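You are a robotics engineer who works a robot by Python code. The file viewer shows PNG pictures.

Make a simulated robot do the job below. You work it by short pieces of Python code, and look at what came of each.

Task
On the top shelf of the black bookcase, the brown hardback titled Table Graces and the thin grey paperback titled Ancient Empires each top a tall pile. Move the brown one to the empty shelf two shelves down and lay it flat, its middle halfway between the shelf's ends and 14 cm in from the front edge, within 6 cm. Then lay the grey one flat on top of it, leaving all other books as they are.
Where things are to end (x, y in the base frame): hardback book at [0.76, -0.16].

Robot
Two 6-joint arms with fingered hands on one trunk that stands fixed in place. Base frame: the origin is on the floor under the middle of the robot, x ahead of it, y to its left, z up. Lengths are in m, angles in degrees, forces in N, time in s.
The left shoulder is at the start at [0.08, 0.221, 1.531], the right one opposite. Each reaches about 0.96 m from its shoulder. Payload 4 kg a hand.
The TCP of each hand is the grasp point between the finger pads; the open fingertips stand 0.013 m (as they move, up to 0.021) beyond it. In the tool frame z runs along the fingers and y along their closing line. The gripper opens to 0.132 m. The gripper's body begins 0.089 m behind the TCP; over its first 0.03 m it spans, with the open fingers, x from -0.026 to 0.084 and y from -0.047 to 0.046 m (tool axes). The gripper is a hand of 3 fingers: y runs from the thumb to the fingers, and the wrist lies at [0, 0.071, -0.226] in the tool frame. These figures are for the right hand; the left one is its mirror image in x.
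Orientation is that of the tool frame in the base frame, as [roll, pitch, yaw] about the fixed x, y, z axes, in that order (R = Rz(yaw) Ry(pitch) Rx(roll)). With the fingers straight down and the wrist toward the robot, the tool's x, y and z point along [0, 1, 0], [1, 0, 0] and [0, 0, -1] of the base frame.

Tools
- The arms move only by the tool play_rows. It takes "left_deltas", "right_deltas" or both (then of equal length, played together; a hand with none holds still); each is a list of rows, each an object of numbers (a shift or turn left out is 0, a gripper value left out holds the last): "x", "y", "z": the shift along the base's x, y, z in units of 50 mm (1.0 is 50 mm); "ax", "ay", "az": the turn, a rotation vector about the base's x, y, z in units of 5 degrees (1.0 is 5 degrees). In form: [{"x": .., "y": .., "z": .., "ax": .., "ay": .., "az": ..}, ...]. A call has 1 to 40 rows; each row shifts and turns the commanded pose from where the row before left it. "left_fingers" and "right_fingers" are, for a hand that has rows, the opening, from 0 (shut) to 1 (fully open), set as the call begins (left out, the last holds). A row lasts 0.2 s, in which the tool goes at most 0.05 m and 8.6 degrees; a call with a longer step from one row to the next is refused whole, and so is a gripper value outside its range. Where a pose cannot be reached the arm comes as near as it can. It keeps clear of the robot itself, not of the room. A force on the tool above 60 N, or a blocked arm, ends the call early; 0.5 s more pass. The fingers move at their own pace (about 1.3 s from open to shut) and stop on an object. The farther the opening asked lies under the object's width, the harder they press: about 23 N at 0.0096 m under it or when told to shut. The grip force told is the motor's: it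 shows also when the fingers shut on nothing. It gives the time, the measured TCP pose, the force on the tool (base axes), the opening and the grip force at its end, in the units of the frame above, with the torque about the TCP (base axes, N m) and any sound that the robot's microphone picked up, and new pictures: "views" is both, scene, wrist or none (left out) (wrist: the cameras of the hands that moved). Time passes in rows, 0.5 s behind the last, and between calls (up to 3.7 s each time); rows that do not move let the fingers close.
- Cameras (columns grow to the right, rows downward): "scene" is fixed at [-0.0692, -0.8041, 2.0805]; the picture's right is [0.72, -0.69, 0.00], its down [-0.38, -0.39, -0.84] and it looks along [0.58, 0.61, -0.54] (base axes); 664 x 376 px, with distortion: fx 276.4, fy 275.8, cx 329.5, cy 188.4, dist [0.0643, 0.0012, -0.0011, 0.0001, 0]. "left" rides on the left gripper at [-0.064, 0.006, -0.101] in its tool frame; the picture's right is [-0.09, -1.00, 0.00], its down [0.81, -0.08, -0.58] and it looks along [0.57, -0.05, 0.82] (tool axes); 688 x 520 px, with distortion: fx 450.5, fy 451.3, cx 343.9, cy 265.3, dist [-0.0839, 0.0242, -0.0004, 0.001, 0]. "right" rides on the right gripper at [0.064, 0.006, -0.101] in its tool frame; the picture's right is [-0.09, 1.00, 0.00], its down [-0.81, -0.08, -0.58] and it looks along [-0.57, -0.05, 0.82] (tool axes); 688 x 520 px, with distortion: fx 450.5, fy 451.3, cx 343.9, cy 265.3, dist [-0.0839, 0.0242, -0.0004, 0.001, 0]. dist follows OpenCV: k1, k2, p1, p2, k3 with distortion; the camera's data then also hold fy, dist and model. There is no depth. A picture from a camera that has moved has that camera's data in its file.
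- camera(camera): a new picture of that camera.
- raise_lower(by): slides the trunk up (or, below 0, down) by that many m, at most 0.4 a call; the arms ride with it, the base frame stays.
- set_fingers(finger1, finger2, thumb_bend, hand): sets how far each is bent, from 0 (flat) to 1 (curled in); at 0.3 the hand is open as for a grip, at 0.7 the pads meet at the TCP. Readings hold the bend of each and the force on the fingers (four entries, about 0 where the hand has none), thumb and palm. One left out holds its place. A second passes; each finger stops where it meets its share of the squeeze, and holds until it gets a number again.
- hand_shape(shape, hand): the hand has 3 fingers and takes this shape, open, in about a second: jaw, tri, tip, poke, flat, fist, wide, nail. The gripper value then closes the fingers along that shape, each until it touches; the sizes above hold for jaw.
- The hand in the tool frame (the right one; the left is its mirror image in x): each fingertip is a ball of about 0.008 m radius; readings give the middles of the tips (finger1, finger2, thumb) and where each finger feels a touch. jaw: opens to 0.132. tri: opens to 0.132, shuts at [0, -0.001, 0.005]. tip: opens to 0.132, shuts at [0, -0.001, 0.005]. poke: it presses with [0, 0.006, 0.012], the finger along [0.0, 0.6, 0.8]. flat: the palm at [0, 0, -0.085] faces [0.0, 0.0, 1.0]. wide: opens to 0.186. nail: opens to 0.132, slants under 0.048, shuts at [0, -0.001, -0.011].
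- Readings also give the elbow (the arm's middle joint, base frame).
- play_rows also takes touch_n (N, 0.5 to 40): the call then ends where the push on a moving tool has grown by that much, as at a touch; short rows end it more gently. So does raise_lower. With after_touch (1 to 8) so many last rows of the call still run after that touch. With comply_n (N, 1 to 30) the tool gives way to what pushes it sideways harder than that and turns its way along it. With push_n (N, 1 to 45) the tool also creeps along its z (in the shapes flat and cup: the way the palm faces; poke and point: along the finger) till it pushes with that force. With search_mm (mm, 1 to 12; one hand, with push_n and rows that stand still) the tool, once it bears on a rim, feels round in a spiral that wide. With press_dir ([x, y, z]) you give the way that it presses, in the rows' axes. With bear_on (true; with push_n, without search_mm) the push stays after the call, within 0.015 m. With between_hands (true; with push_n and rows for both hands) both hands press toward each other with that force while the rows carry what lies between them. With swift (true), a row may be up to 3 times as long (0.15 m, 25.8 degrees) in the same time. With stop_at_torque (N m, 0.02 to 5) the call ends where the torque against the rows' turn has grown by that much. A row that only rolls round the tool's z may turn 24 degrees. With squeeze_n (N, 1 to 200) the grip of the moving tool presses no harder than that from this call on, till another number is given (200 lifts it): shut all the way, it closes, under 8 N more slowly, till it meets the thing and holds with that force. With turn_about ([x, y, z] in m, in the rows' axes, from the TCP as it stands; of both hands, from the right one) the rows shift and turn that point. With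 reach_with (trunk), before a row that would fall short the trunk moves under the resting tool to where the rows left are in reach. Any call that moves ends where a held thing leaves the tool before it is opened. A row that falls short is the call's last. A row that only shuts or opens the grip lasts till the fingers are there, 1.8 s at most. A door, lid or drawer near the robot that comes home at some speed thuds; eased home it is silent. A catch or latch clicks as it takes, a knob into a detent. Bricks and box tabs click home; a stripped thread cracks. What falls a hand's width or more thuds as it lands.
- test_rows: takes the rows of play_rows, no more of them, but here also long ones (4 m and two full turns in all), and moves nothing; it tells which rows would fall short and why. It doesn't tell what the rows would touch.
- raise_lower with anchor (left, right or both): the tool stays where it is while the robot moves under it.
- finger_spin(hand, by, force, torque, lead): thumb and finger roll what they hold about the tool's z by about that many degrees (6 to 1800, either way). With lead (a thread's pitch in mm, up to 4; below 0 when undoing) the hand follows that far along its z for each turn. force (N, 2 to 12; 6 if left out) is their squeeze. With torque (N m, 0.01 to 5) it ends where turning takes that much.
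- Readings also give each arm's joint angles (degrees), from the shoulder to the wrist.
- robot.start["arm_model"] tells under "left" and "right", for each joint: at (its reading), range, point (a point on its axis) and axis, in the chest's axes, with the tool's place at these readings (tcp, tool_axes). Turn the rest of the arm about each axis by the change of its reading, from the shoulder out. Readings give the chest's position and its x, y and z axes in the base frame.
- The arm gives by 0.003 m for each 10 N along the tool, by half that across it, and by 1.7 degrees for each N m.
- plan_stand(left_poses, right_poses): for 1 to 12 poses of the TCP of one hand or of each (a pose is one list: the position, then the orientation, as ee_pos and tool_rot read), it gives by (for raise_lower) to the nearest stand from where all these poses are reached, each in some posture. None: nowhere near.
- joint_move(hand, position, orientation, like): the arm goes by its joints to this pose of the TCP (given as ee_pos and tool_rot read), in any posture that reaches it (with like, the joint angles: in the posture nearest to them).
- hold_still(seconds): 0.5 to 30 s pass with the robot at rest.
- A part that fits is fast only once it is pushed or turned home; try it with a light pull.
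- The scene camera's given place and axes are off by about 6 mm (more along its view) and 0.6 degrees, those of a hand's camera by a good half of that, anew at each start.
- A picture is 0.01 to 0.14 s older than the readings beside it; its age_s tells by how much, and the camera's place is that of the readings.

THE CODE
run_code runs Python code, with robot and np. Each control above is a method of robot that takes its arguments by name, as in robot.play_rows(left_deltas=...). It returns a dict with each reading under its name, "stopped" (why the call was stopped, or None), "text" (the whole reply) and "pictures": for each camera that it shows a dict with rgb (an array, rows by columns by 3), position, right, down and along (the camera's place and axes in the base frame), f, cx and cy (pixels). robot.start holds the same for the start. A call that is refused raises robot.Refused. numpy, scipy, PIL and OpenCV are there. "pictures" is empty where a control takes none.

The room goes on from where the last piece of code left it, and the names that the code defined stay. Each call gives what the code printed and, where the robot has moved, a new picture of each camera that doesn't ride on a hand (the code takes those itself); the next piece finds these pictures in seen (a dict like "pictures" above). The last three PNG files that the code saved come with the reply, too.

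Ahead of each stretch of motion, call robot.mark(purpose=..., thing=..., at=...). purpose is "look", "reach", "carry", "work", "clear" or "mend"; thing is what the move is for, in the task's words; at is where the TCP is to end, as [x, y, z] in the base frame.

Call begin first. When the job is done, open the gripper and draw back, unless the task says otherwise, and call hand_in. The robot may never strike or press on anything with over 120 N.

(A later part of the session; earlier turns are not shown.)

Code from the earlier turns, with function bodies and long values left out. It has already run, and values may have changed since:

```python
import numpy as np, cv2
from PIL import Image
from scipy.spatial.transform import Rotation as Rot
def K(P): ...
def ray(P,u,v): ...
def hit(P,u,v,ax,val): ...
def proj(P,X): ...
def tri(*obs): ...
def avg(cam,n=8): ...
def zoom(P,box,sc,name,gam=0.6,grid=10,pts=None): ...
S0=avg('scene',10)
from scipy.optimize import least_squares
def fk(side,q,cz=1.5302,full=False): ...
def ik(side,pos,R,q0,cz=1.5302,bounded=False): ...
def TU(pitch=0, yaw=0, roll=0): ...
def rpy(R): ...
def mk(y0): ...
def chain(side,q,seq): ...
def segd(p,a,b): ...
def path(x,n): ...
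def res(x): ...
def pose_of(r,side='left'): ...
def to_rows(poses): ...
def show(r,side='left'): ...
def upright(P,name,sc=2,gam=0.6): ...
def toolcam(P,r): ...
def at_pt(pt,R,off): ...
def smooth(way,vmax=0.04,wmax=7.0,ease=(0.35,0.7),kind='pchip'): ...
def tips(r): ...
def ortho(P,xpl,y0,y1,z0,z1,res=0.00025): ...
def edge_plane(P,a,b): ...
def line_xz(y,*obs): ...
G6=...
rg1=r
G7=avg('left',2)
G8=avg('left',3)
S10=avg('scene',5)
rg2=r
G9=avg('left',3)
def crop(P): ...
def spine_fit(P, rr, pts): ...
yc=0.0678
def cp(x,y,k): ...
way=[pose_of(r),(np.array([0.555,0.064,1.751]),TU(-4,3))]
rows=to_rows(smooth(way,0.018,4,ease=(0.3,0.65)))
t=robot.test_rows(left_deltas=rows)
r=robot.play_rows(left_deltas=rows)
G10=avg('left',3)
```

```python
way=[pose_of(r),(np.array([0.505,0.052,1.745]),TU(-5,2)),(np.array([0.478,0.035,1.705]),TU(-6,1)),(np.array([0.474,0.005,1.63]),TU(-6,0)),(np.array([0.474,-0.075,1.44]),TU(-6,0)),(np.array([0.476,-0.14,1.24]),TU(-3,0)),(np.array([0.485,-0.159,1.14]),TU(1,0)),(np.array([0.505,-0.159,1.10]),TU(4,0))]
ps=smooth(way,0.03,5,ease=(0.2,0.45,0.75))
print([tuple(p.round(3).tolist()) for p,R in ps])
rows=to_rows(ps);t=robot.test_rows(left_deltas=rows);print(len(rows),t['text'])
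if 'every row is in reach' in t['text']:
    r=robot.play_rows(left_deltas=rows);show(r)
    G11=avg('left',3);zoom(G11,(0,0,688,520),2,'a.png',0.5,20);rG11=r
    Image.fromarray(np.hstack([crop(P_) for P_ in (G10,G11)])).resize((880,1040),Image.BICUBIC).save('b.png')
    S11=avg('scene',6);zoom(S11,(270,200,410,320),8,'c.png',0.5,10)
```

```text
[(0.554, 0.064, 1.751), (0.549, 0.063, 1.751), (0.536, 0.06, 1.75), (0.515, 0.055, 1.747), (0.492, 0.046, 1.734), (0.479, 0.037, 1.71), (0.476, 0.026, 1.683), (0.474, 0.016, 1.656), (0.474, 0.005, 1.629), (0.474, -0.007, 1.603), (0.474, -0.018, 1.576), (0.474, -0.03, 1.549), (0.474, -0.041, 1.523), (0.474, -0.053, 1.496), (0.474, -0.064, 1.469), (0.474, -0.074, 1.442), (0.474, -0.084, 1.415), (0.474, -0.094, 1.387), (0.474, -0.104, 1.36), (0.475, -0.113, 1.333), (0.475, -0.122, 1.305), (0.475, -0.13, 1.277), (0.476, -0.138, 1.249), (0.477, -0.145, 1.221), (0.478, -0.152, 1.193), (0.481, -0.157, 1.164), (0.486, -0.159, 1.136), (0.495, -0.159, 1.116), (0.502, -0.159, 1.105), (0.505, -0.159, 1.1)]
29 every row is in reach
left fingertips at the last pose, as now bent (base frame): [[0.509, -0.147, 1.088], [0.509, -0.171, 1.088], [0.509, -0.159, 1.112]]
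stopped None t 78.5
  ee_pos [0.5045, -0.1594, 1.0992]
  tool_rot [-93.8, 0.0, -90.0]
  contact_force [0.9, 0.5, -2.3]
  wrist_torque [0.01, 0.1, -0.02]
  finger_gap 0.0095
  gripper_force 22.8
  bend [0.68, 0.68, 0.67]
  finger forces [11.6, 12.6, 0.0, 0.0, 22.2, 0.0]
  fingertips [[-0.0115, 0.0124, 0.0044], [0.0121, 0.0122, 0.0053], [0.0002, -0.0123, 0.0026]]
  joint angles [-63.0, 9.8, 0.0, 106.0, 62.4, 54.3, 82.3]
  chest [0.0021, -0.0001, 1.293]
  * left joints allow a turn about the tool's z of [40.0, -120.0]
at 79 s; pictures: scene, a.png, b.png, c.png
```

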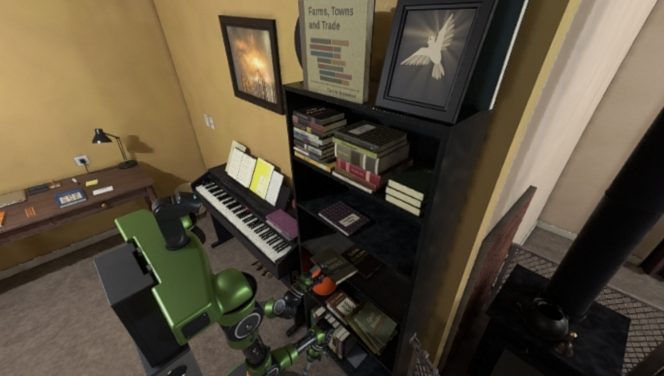

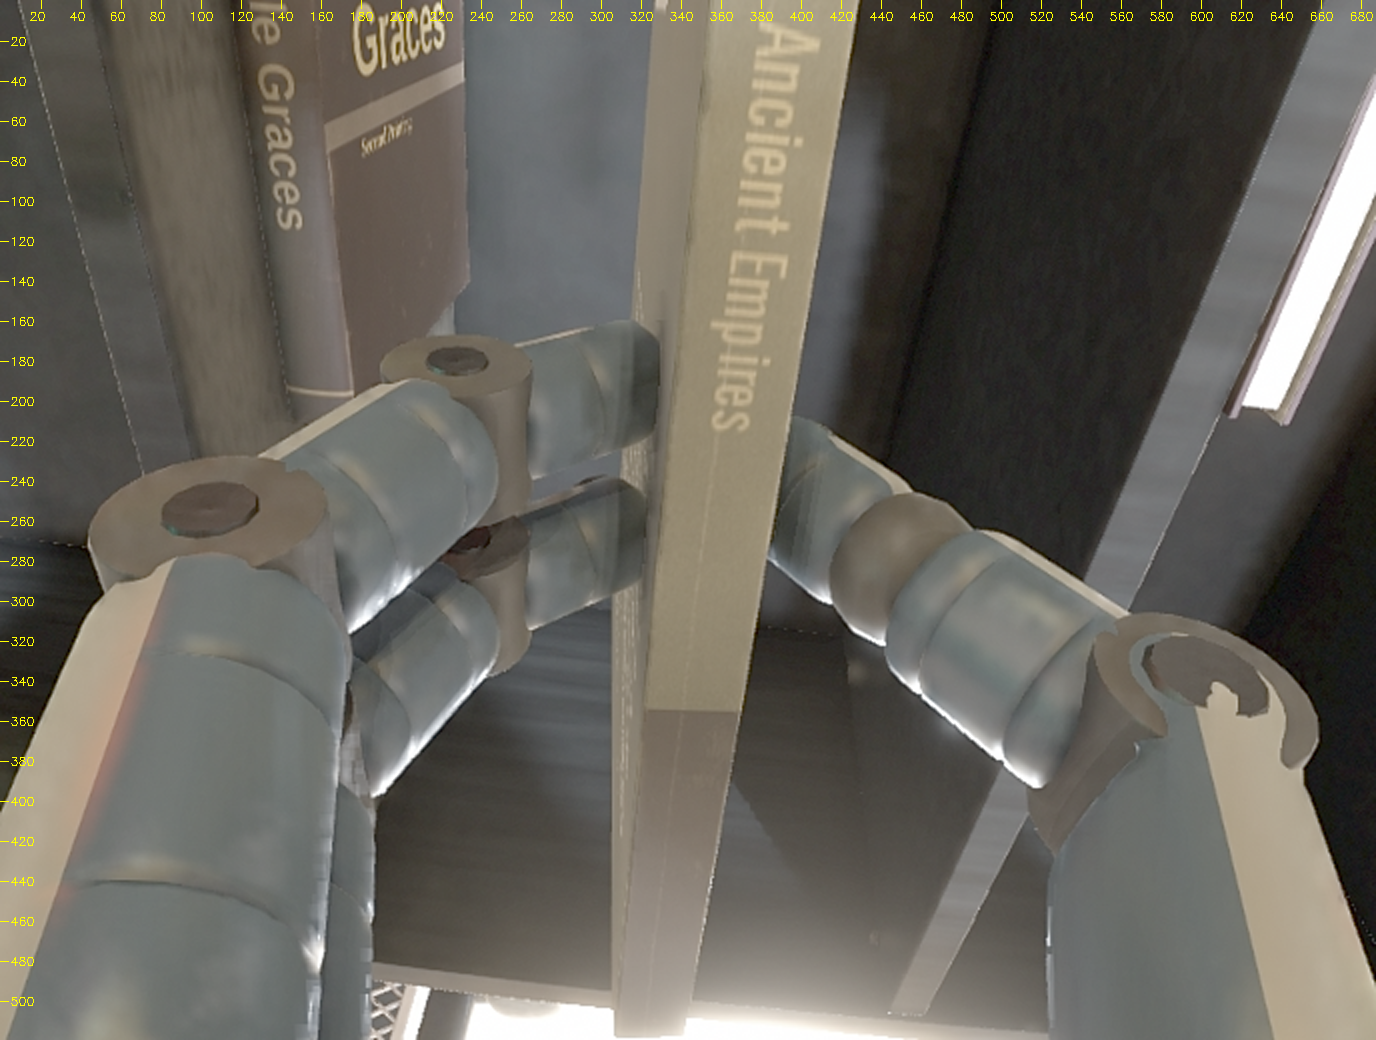

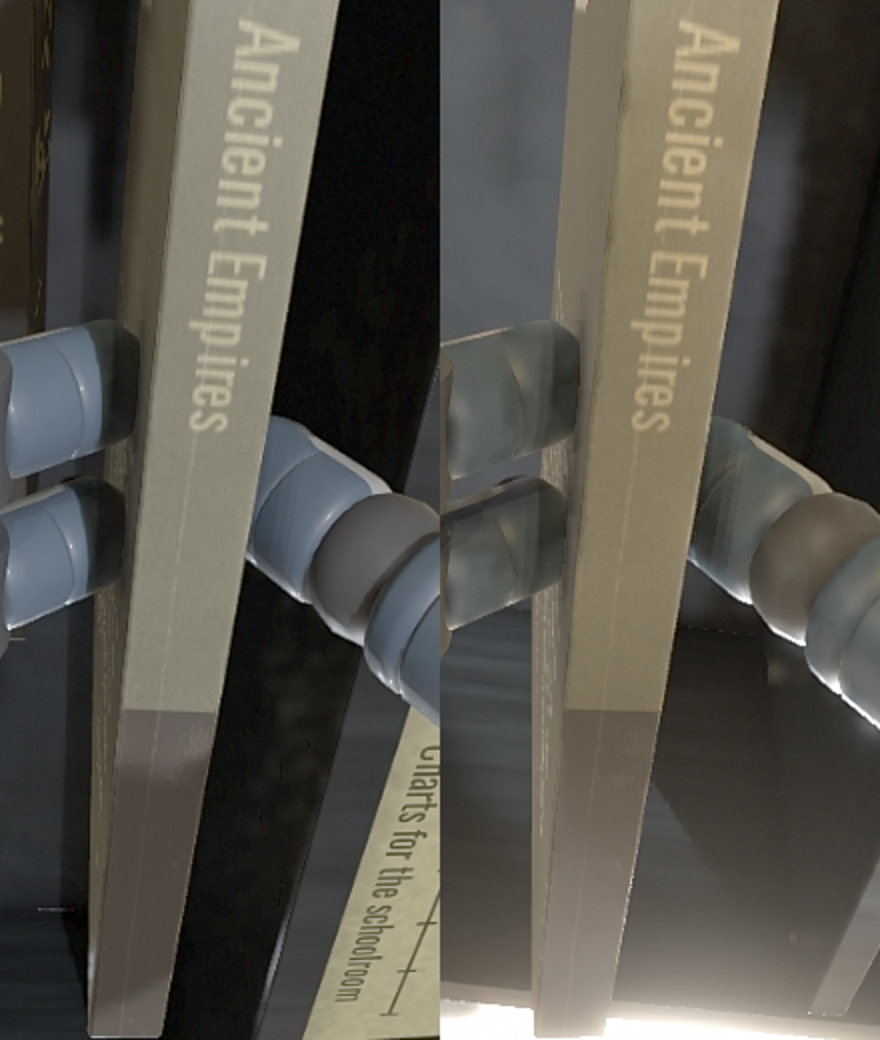

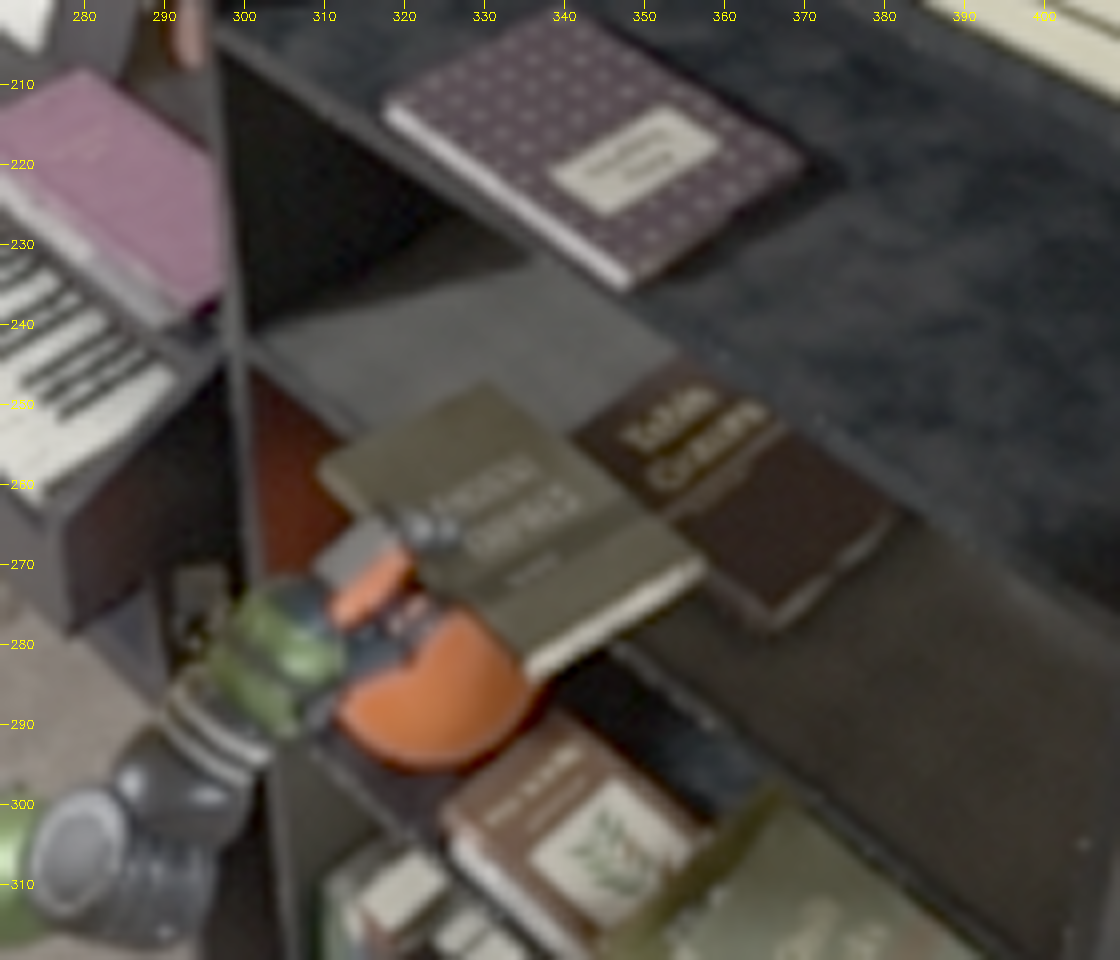

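```python
T=toolcam(G11,r)
for zf in (0.105,0.11):
    print(zf,[hit(T,u,v,2,zf).round(4) for u,v in [(325.5,10),(318,140),(309,240),(306,345)]])
print('spine bottom',[hit(T,u,v,2,-0.020).round(4) for u,v in [(354,0),(322.5,354),(307,517)]])
print('joints',hit(T,228,180,0,-0.0235),hit(T,105,254,0,-0.0235),hit(T,45,268,0,-0.0235),hit(T,163,255,0,-0.0235),hit(T,190,185,0,-0.0235),hit(T,265,185,0,-0.0235))
print('brown',hit(G11,235,141,2,0.977),hit(G11,159,10,2,0.977),hit(G11,175,190,2,0.977),'shelf edge',hit(G11,48,0,2,0.951),hit(G11,100,220,2,0.951))
for z in (1.09,1.1,1.105): print(z,[hit(S11,*uv,2,z).round(3) for uv in [(309,256.7),(335.3,282),(357.3,268.5),(330.5,247)]])
print('brown scene',[hit(S11,*uv,2,0.972).round(3) for uv in [(341,253),(365.3,276),(382,262.5)]])
```

```text
0.105 [array([-0.0453,  0.0122,  0.105 ]), array([0.01  , 0.0117, 0.105 ]), array([0.0656, 0.0131, 0.105 ]), array([0.1444, 0.0112, 0.105 ])]
0.11 [array([-0.0449,  0.0123,  0.11  ]), array([0.0117, 0.0118, 0.11  ]), array([0.0687, 0.0132, 0.11  ]), array([0.1494, 0.0113, 0.11  ])]
spine bottom [array([-0.0579,  0.0043, -0.02  ]), array([ 0.0217,  0.004 , -0.02  ]), array([ 0.1101,  0.0043, -0.02  ])]
joints [-0.0235  0.0263 -0.0176] [-0.0235  0.0388 -0.0465] [-0.0235  0.0456 -0.051 ] [-0.0235  0.0303 -0.0456] [-0.0235  0.033  -0.0212] [-0.0235  0.0187 -0.0186]
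brown [ 0.8323 -0.2588  0.977 ] [ 0.6836 -0.1285  0.977 ] [ 0.6778 -0.2401  0.977 ] shelf edge [ 0.6224 -0.1208  0.951 ] [ 0.6249 -0.2377  0.951 ]
1.09 [array([ 0.501, -0.066,  1.09 ]), array([ 0.49 , -0.254,  1.09 ]), array([ 0.614, -0.271,  1.09 ]), array([ 0.619, -0.091,  1.09 ])]
1.1 [array([ 0.495, -0.073,  1.1  ]), array([ 0.484, -0.26 ,  1.1  ]), array([ 0.607, -0.276,  1.1  ]), array([ 0.612, -0.098,  1.1  ])]
1.105 [array([ 0.492, -0.077,  1.105]), array([ 0.481, -0.263,  1.105]), array([ 0.603, -0.279,  1.105]), array([ 0.608, -0.101,  1.105])]
brown scene [array([ 0.711, -0.077,  0.972]), array([ 0.689, -0.265,  0.972]), array([ 0.818, -0.269,  0.972])]
at 79 s; pictures: none, as the robot has not moved
```

```python
Bc=np.array([0,0.0123,0.0048]);E=np.array([0,0.012,0.107]);Rp=TU(13,3)
fin=at_pt([0.680,-0.160,0.999],Rp,Bc)
way=[pose_of(r),at_pt([0.59,-0.16,1.048],TU(10,2),Bc),at_pt([0.66,-0.16,1.023],Rp,Bc),at_pt([0.679,-0.16,1.010],Rp,Bc),fin]
ps=smooth(way,0.022,5,ease=(0.15,0.3,0.55,0.8))
for p_,R_ in ps: print('E',(p_+R_@E).round(3),'B',(p_+R_@Bc).round(3),'knuckle',(p_+R_@np.array([0,0.05,-0.047])).round(3))
rows=to_rows(ps);t=robot.test_rows(left_deltas=rows);print(len(rows),t['text'])
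if 'every row is in reach' in t['text']:
    robot.mark(purpose='carry',thing='grey paperback Ancient Empires',at=[float(v) for v in fin[0]])
    r=robot.play_rows(left_deltas=rows);show(r);print(tips(r))
    G12=avg('left',3);zoom(G12,(0,0,688,520),2,'a.png',0.5,20)
    S12=avg('scene',6);zoom(S12,(290,215,410,305),10,'c.png',0.5,10)
```

```text
E [ 0.61  -0.159  1.08 ] B [ 0.508 -0.159  1.087] knuckle [ 0.454 -0.159  1.052]
E [ 0.613 -0.159  1.078] B [ 0.511 -0.159  1.085] knuckle [ 0.457 -0.16   1.051]
E [ 0.619 -0.159  1.074] B [ 0.517 -0.159  1.082] knuckle [ 0.462 -0.16   1.049]
E [ 0.629 -0.159  1.068] B [ 0.527 -0.16   1.077] knuckle [ 0.472 -0.16   1.044]
E [ 0.643 -0.158  1.058] B [ 0.542 -0.16   1.07 ] knuckle [ 0.486 -0.161  1.038]
E [ 0.661 -0.157  1.047] B [ 0.56  -0.16   1.061] knuckle [ 0.504 -0.161  1.031]
E [ 0.68  -0.157  1.036] B [ 0.579 -0.16   1.052] knuckle [ 0.522 -0.162  1.024]
E [ 0.699 -0.156  1.026] B [ 0.598 -0.16   1.045] knuckle [ 0.541 -0.162  1.017]
E [ 0.718 -0.156  1.018] B [ 0.618 -0.16   1.038] knuckle [ 0.56  -0.163  1.012]
E [ 0.738 -0.155  1.01 ] B [ 0.638 -0.16   1.032] knuckle [ 0.579 -0.163  1.006]
E [ 0.757 -0.155  1.002] B [ 0.657 -0.16   1.024] knuckle [ 0.598 -0.163  0.999]
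E [ 0.772 -0.155  0.994] B [ 0.672 -0.16   1.017] knuckle [ 0.613 -0.163  0.992]
E [ 0.779 -0.155  0.986] B [ 0.679 -0.16   1.008] knuckle [ 0.62  -0.163  0.983]
E [ 0.779 -0.155  0.979] B [ 0.68  -0.16   1.002] knuckle [ 0.621 -0.163  0.977]
E [ 0.78  -0.155  0.976] B [ 0.68  -0.16   0.999] knuckle [ 0.621 -0.163  0.974]
14 every row is in reach
left fingertips at the last pose, as now bent (base frame): [[0.68, -0.148, 1.0], [0.681, -0.172, 1.0], [0.684, -0.16, 1.024]]
stopped None t 81.8
  ee_pos [0.6777, -0.1593, 1.0134]
  tool_rot [-102.9, 0.2, -86.8]
  contact_force [0.1, 0.1, -1.9]
  wrist_torque [0.06, 0.02, 0.03]
  finger_gap 0.0089
  gripper_force 23.4
  bend [0.68, 0.68, 0.67]
  finger forces [10.7, 12.8, 0.0, 0.0, 22.2, 0.0]
  fingertips [[-0.0124, 0.0105, 0.0054], [0.0124, 0.0102, 0.0036], [0.0002, -0.0123, 0.0026]]
  joint angles [-47.4, 24.5, 0.0, 76.7, 63.7, 49.9, 98.3]
  chest [0.0026, -0.0003, 1.293]
  * left joints allow a turn about the tool's z of [40.0, -110.0]
[[ 0.6799 -0.1467  1.002 ]
 [ 0.6796 -0.1716  1.0026]
 [ 0.683  -0.1592  1.0248]]
at 82 s; pictures: scene, a.png, c.png
```

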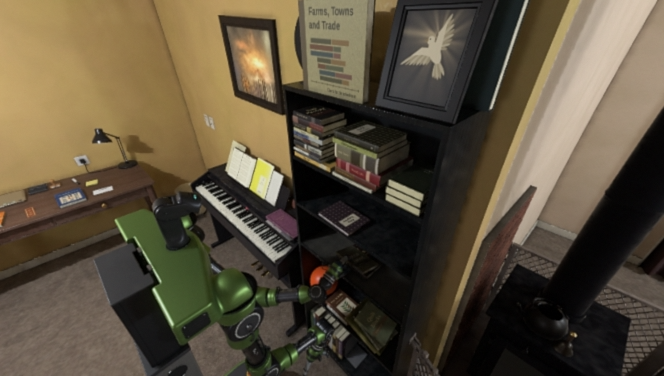

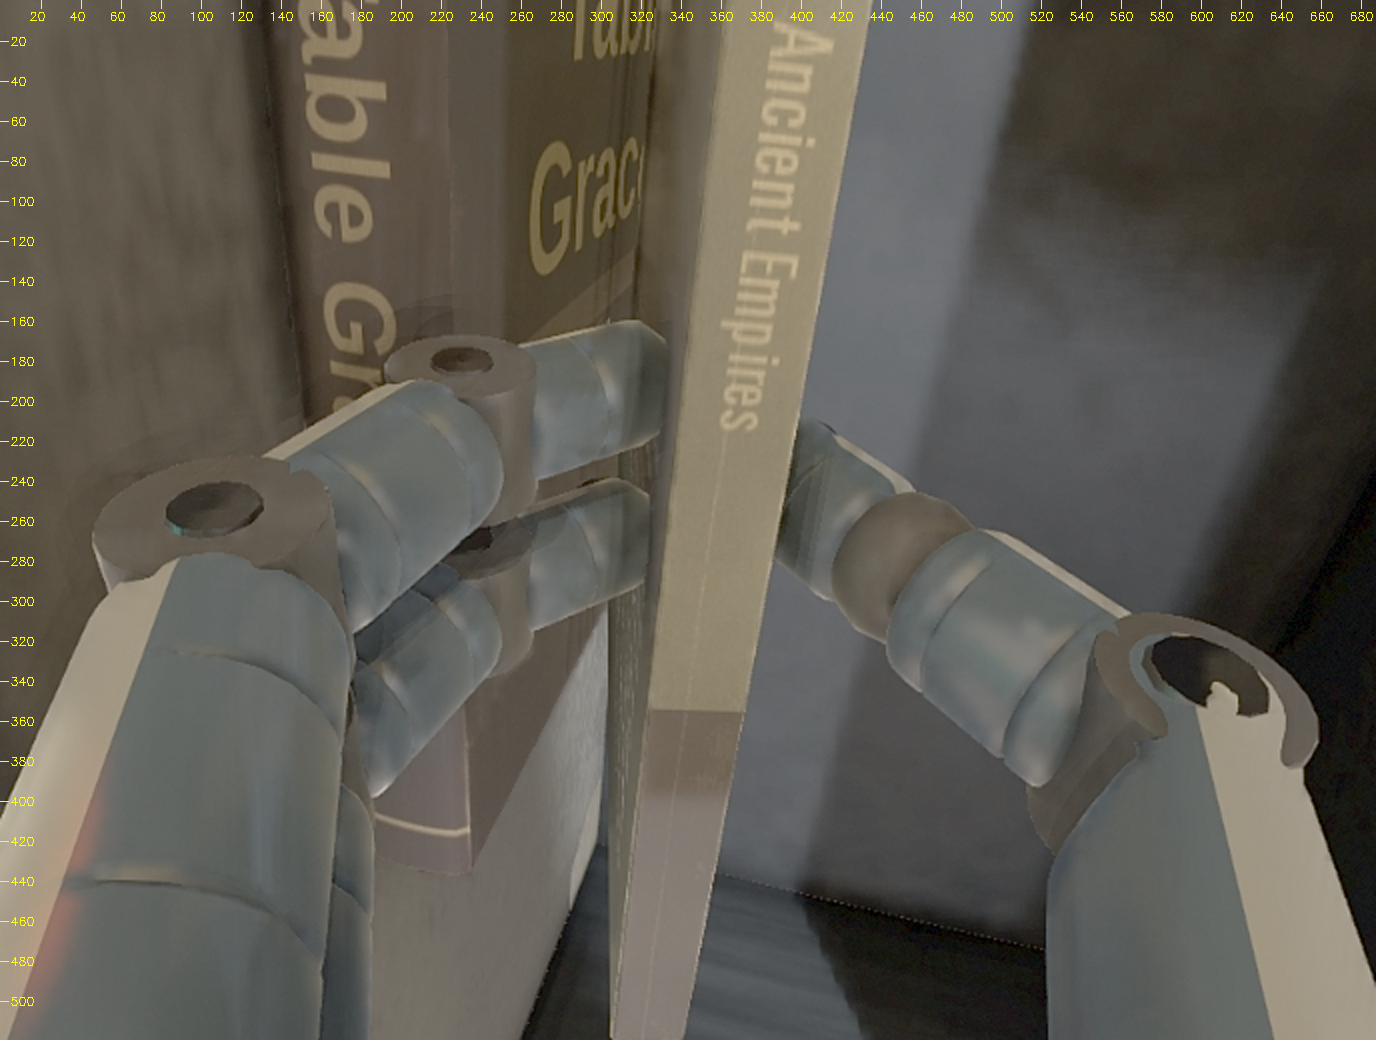

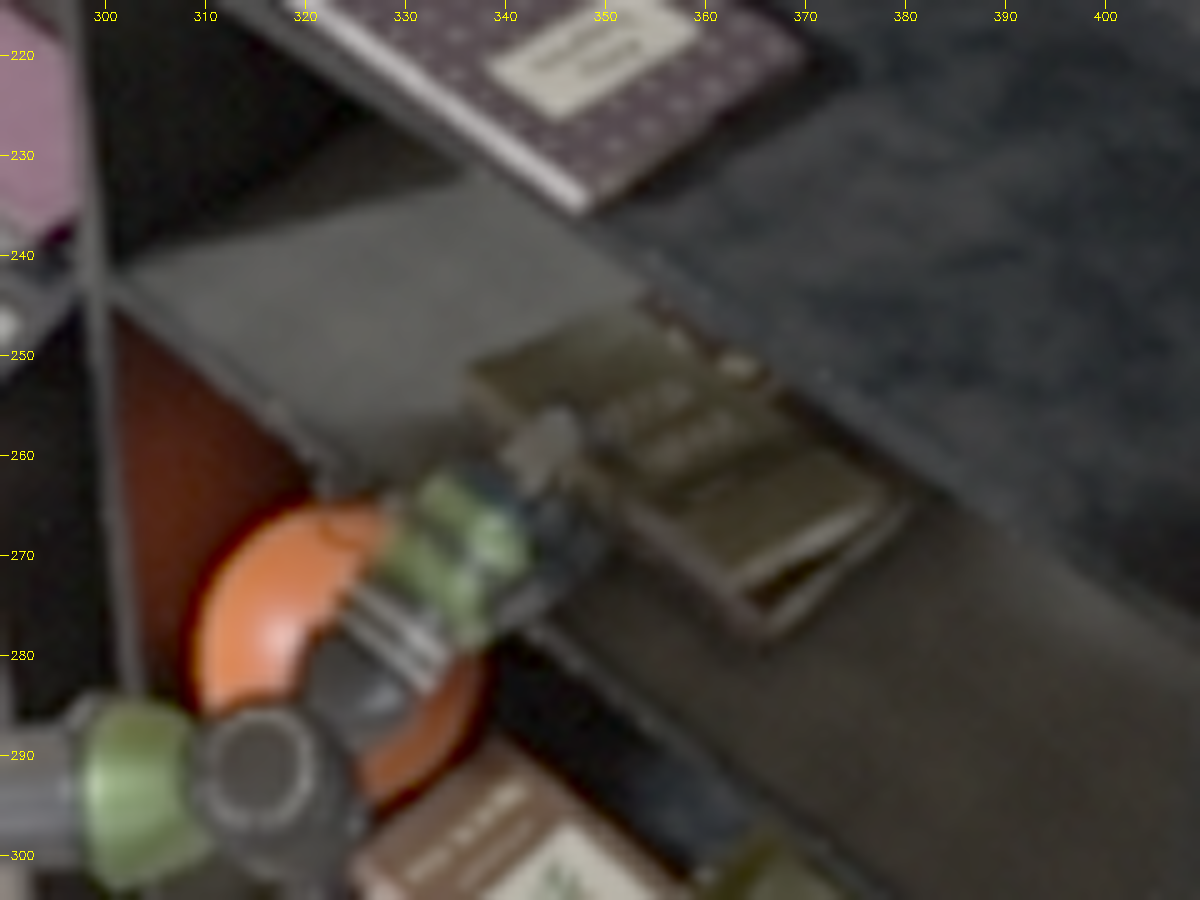

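```python
print('brown top front edge',[hit(G12,u,v,2,0.977).round(4) for u,v in [(223,20),(228,150),(235,436)]],'bottom',[hit(G12,u,v,2,0.951).round(4) for u,v in [(138,20),(150,190)]])
robot.mark(purpose='carry',thing='grey paperback Ancient Empires (let it down flat)',at=[0.675,-0.159,1.013])
r=robot.play_rows(left_deltas=[dict(x=-0.03),dict(x=-0.02),dict(x=0)],left_fingers=0.59);show(r);print(tips(r))
G13=avg('left',3);zoom(G13,(0,0,688,520),2,'a.png',0.5,20)
S13=avg('scene',6);zoom(S13,(290,215,410,305),10,'c.png',0.5,10)
```

```text
brown top front edge [array([ 0.6839, -0.1099,  0.977 ]), array([ 0.685 , -0.1419,  0.977 ]), array([ 0.6808, -0.2577,  0.977 ])] bottom [array([ 0.6882, -0.1122,  0.951 ]), array([ 0.6851, -0.1582,  0.951 ])]
stopped None t 83.0
  ee_pos [0.6766, -0.1596, 1.0138]
  tool_rot [-102.7, 0.1, -86.9]
  contact_force [1.1, 0.8, 5.3]
  wrist_torque [0.01, 0.03, -0.04]
  finger_gap 0.0758
  gripper_force 0.0
  bend [0.45, 0.45, 0.49]
  finger forces [2.3, 2.8, 0.0, 0.0, 0.0, 0.0]
  fingertips [[-0.0124, 0.0504, 0.0042], [0.0112, 0.0501, 0.003], [0.0006, -0.045, 0.0053]]
  joint angles [-47.6, 24.2, 0.0, 77.1, 63.6, 50.2, 98.3]
  chest [0.0026, -0.0002, 1.2931]
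  * left joints allow a turn about the tool's z of [40.0, -110.0]
[[ 0.669  -0.1475  0.9637]
 [ 0.6691 -0.1711  0.9642]
 [ 0.6917 -0.1595  1.0565]]
at 83 s; pictures: scene, a.png, c.png
```

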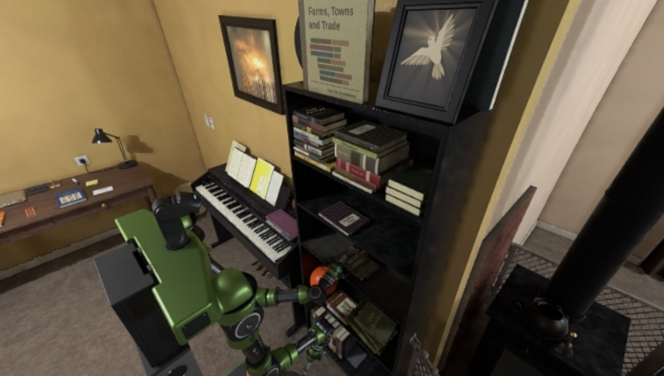

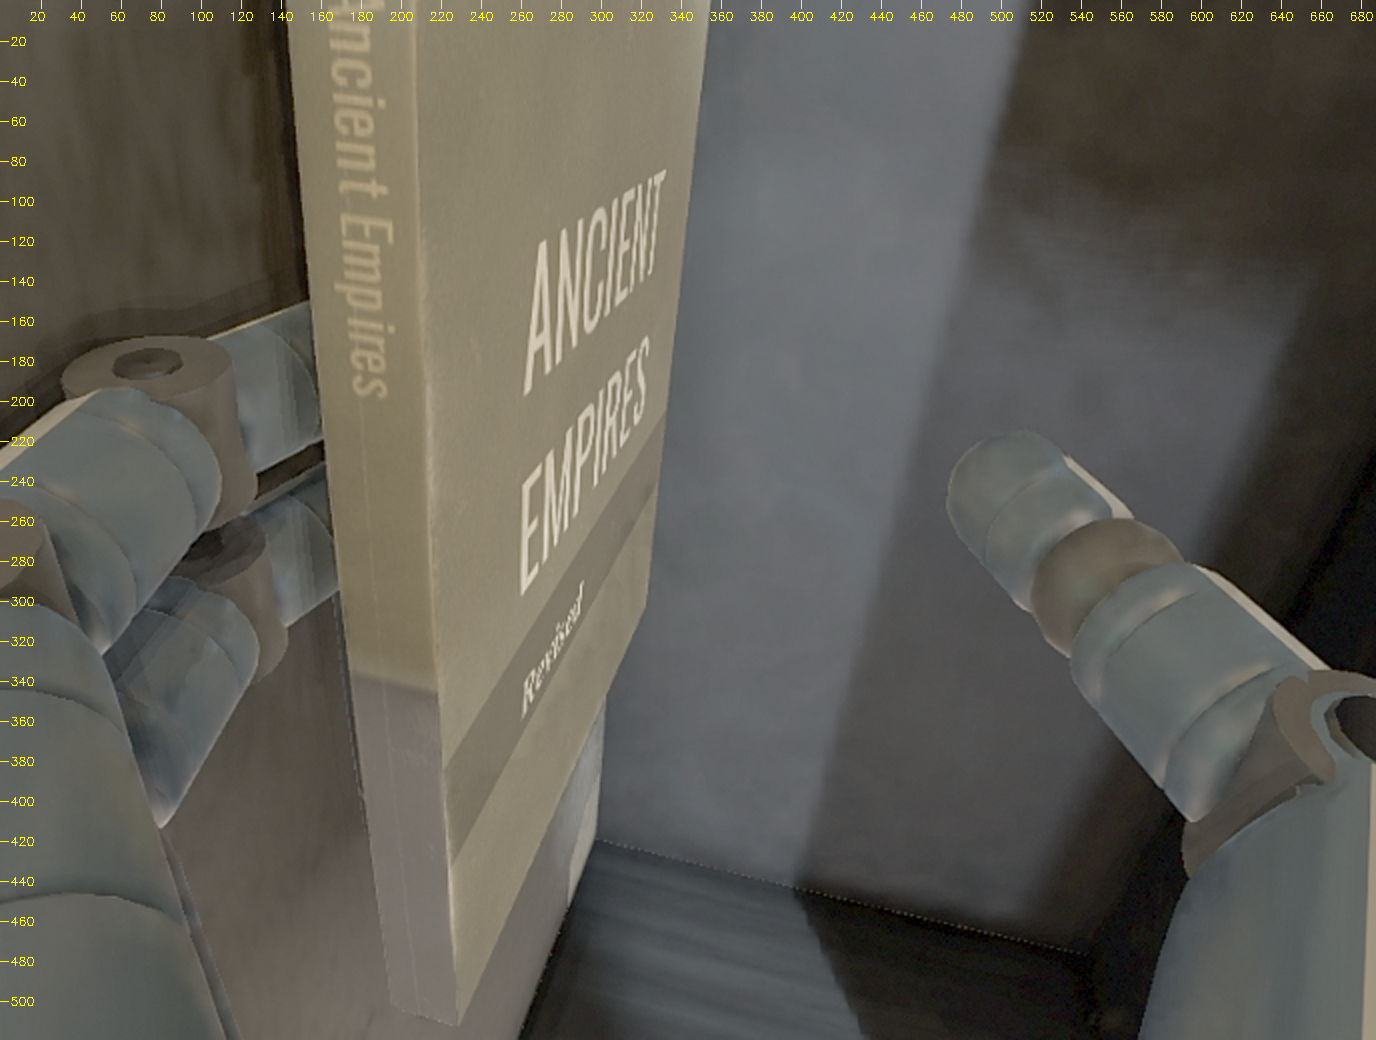

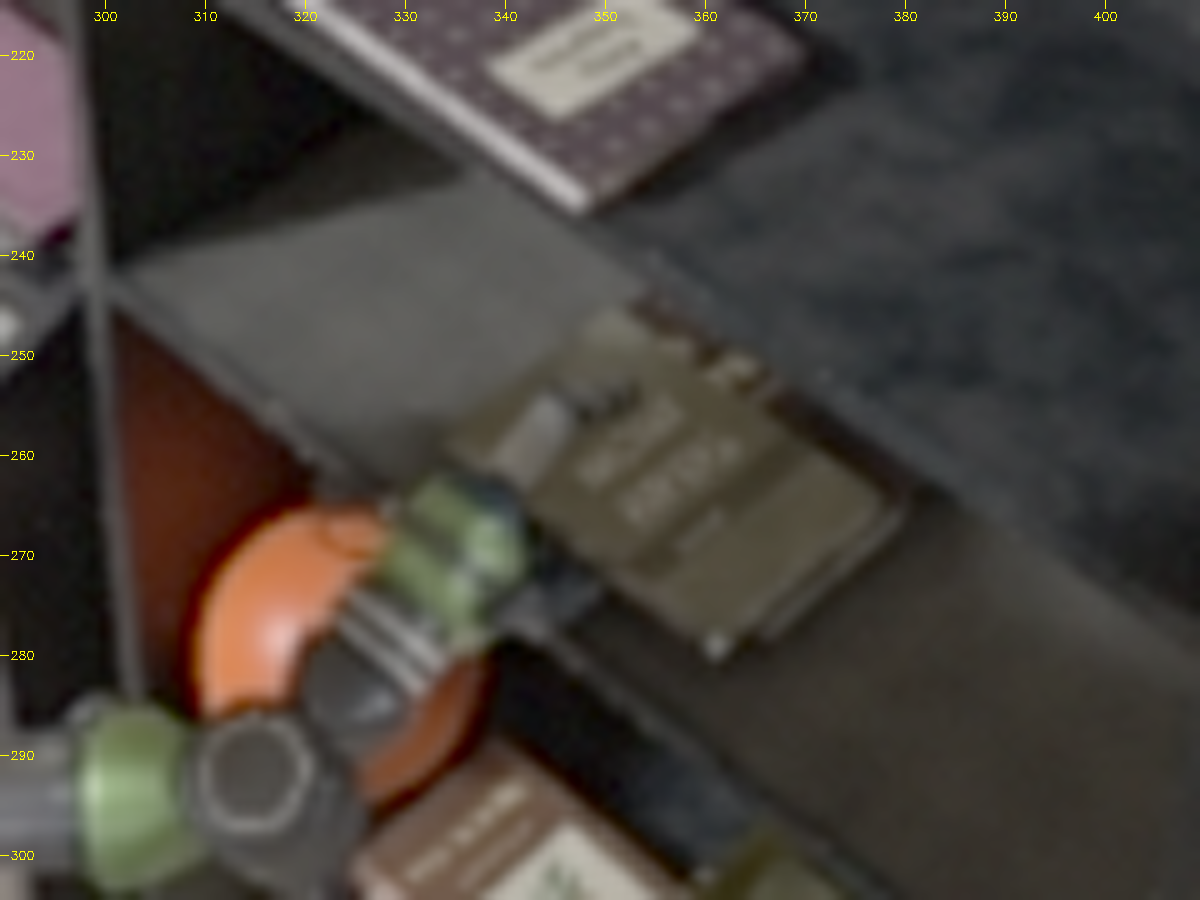

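```python
g=[hit(G13,u,v,2,0.989).round(4) for u,v in [(207,5),(228.5,512),(322.5,303),(354,5)]];print(g)
xs_=g[0][0]*0.65+g[1][0]*0.35;print(xs_)
B2=np.array([0,0.0505,0.004])
p,R=pose_of(r);b0=p+R@B2;print(b0)
way=[(p,R),at_pt([0.660,-0.1595,0.9665],TU(14.5,2.5),B2),at_pt([xs_-0.011,-0.1595,0.9675],TU(15,1),B2),at_pt([xs_-0.019,-0.1595,0.977],TU(15,0),B2),at_pt([xs_-0.013,-0.1595,0.984],TU(15,0),B2)]
ps=smooth(way,0.009,4,ease=(0.6,))
x0=xs_-0.013;x1=0.679
w=np.array([0.7,1,1,1,1,0.7,0.4]);ps+=[at_pt([x_,-0.1595,0.984],TU(15,0),B2) for x_ in x0+(x1-x0)*np.cumsum(w)/w.sum()]
print([tuple((p_+R_@B2).round(4)[[0,2]].tolist()) for p_,R_ in ps])
rows=to_rows(ps);t=robot.test_rows(left_deltas=rows);print(len(rows),t['text'])
if 'every row is in reach' in t['text'] and 0.64<xs_<0.665:
    robot.mark(purpose='work',thing='grey paperback Ancient Empires (slide it flush on the brown one)',at=[float(v) for v in ps[-1][0]])
    r=robot.play_rows(left_deltas=rows);show(r);print(tips(r))
    G14=avg('left',3);zoom(G14,(0,0,688,520),2,'a.png',0.5,20)
    S14=avg('scene',6);zoom(S14,(290,215,410,305),10,'c.png',0.5,10)
```

```text
[array([ 0.654, -0.105,  0.989]), array([ 0.6504, -0.2613,  0.989 ]), array([ 0.7846, -0.2632,  0.989 ]), array([ 0.7877, -0.1054,  0.989 ])]
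0.65274
[ 0.6694 -0.1599  0.9637]
[(0.6694, 0.9637), (0.664, 0.9656), (0.6556, 0.9668), (0.6475, 0.9671), (0.6397, 0.9683), (0.6346, 0.9741), (0.636, 0.9812), (0.6397, 0.984), (0.6445, 0.984), (0.6512, 0.984), (0.658, 0.984), (0.6648, 0.984), (0.6716, 0.984), (0.6763, 0.984), (0.679, 0.984)]
14 every row is in reach
left fingertips at the last pose, as now bent (base frame): [[0.678, -0.148, 0.984], [0.678, -0.172, 0.984], [0.703, -0.16, 1.075]]
stopped None t 86.9
  ee_pos [0.6877, -0.1598, 1.0331]
  tool_rot [-105.3, -0.1, -89.8]
  contact_force [-1.0, 0.4, 0.0]
  wrist_torque [-0.01, 0.04, 0.0]
  finger_gap 0.0781
  gripper_force 0.1
  bend [0.46, 0.46, 0.46]
  finger forces [0.6, 0.2, 0.1, 0.0, 0.0, 0.0]
  fingertips [[-0.0118, 0.0468, 0.0047], [0.0122, 0.0476, 0.0041], [0.0001, -0.0481, 0.0039]]
  joint angles [-45.9, 24.7, 0.0, 81.3, 70.6, 43.8, 92.7]
  chest [0.0024, -0.0001, 1.293]
  * left joints allow a turn about the tool's z of [30.0, -120.0]
[[ 0.6798 -0.1481  0.9867]
 [ 0.6791 -0.1721  0.9861]
 [ 0.7042 -0.1598  1.0785]]
at 87 s; pictures: scene, a.png, c.png
```

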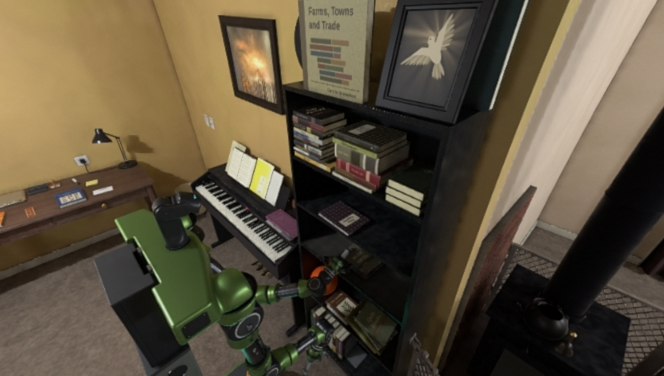

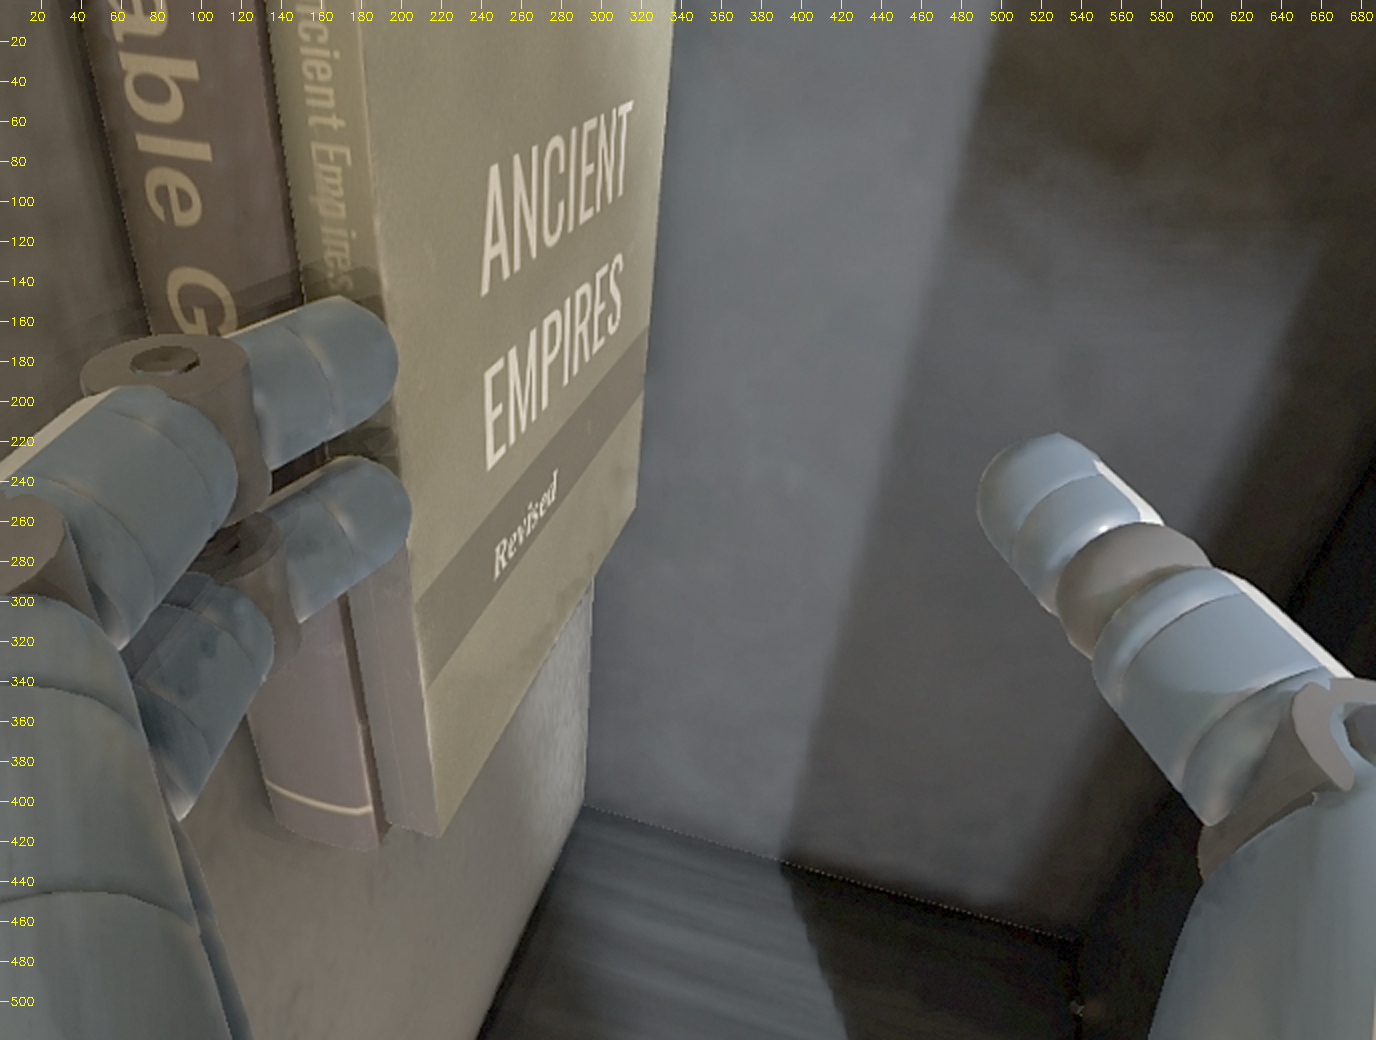

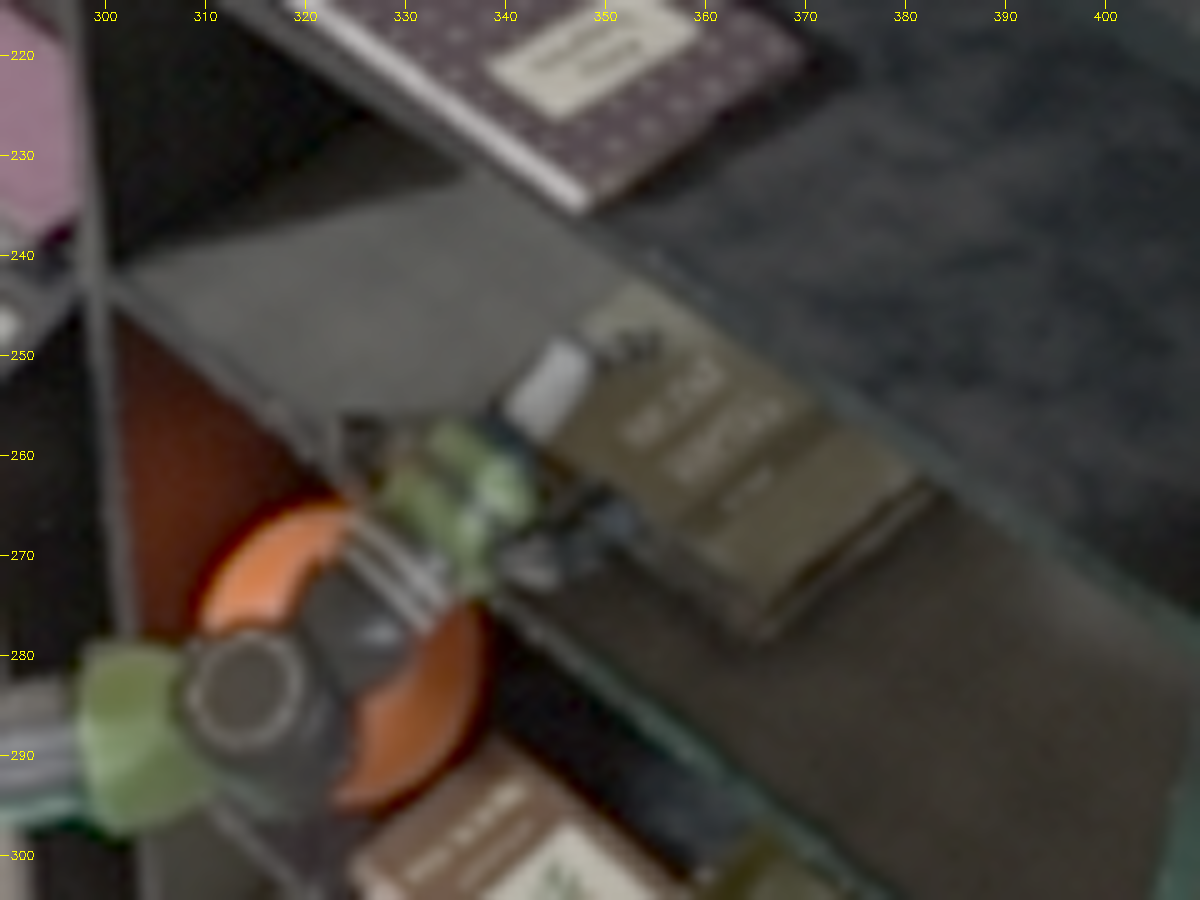

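```python
print('grey',[hit(G14,u,v,2,0.989).round(4) for u,v in [(179,5),(219.5,418),(317,253),(336,5)]],'brown TFR',hit(G14,188,424,2,0.977))
p,R=pose_of(r)
way=[(p,R),(p+np.array([-0.025,0,0.022]),R),(np.array([0.59,-0.15,1.075]),TU(15)),(np.array([0.49,-0.12,1.09]),TU(15))]
ps=smooth(way,0.035,5,ease=(0.45,0.75));rows=to_rows(ps);t=robot.test_rows(left_deltas=rows);print(len(rows),t['text'])
if 'every row is in reach' in t['text']:
    robot.mark(purpose='clear',thing='grey paperback Ancient Empires',at=[0.49,-0.12,1.09])
    r=robot.play_rows(left_deltas=rows,left_fingers=1.0);show(r)
G15=avg('left',3);zoom(G15,(0,0,688,520),2,'a.png',0.5,20)
SE=avg('scene',10)
def cz(P): return cv2.resize((255*(np.clip(P['rgb'][0:376,250:500],0,255)/255)**0.55).astype(np.uint8),None,fx=3,fy=3,interpolation=cv2.INTER_CUBIC)
Image.fromarray(np.hstack([cz(S0),cz(SE)])).save('b.png')
def cz2(P): return cv2.resize((255*(np.clip(P['rgb'][90:225,280:440],0,255)/255)**0.55).astype(np.uint8),None,fx=5,fy=5,interpolation=cv2.INTER_CUBIC)
Image.fromarray(np.hstack([cz2(S0),cz2(SE)])).save('c.png')
```

```text
grey [array([ 0.6861, -0.1082,  0.989 ]), array([ 0.6864, -0.2544,  0.989 ]), array([ 0.8136, -0.2524,  0.989 ]), array([ 0.8129, -0.1149,  0.989 ])] brown TFR [ 0.6816 -0.2581  0.977 ]
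8 every row is in reach
left fingertips at the last pose, as now bent (base frame): [[0.483, -0.108, 1.043], [0.482, -0.132, 1.043], [0.506, -0.12, 1.135]]
stopped None t 89.0
  ee_pos [0.4891, -0.1188, 1.091]
  tool_rot [-104.9, 0.2, -90.1]
  contact_force [-0.1, -0.6, -0.2]
  wrist_torque [0.01, 0.0, -0.01]
  finger_gap 0.1315
  gripper_force 0.0
  bend [0.3, 0.3, 0.28]
  finger forces [0.1, 0.0, 0.1, 0.1, 0.0, 0.0]
  fingertips [[-0.0119, 0.0744, 0.0056], [0.0119, 0.0739, 0.0042], [0.0001, -0.0748, 0.0035]]
  joint angles [-63.1, 5.6, 0.0, 118.3, 81.5, 54.6, 64.8]
  chest [0.0017, 0.0002, 1.293]
  * left joints allow a turn about the tool's z of [90.0, -100.0]
at 89 s; pictures: scene, a.png, b.png, c.png
```

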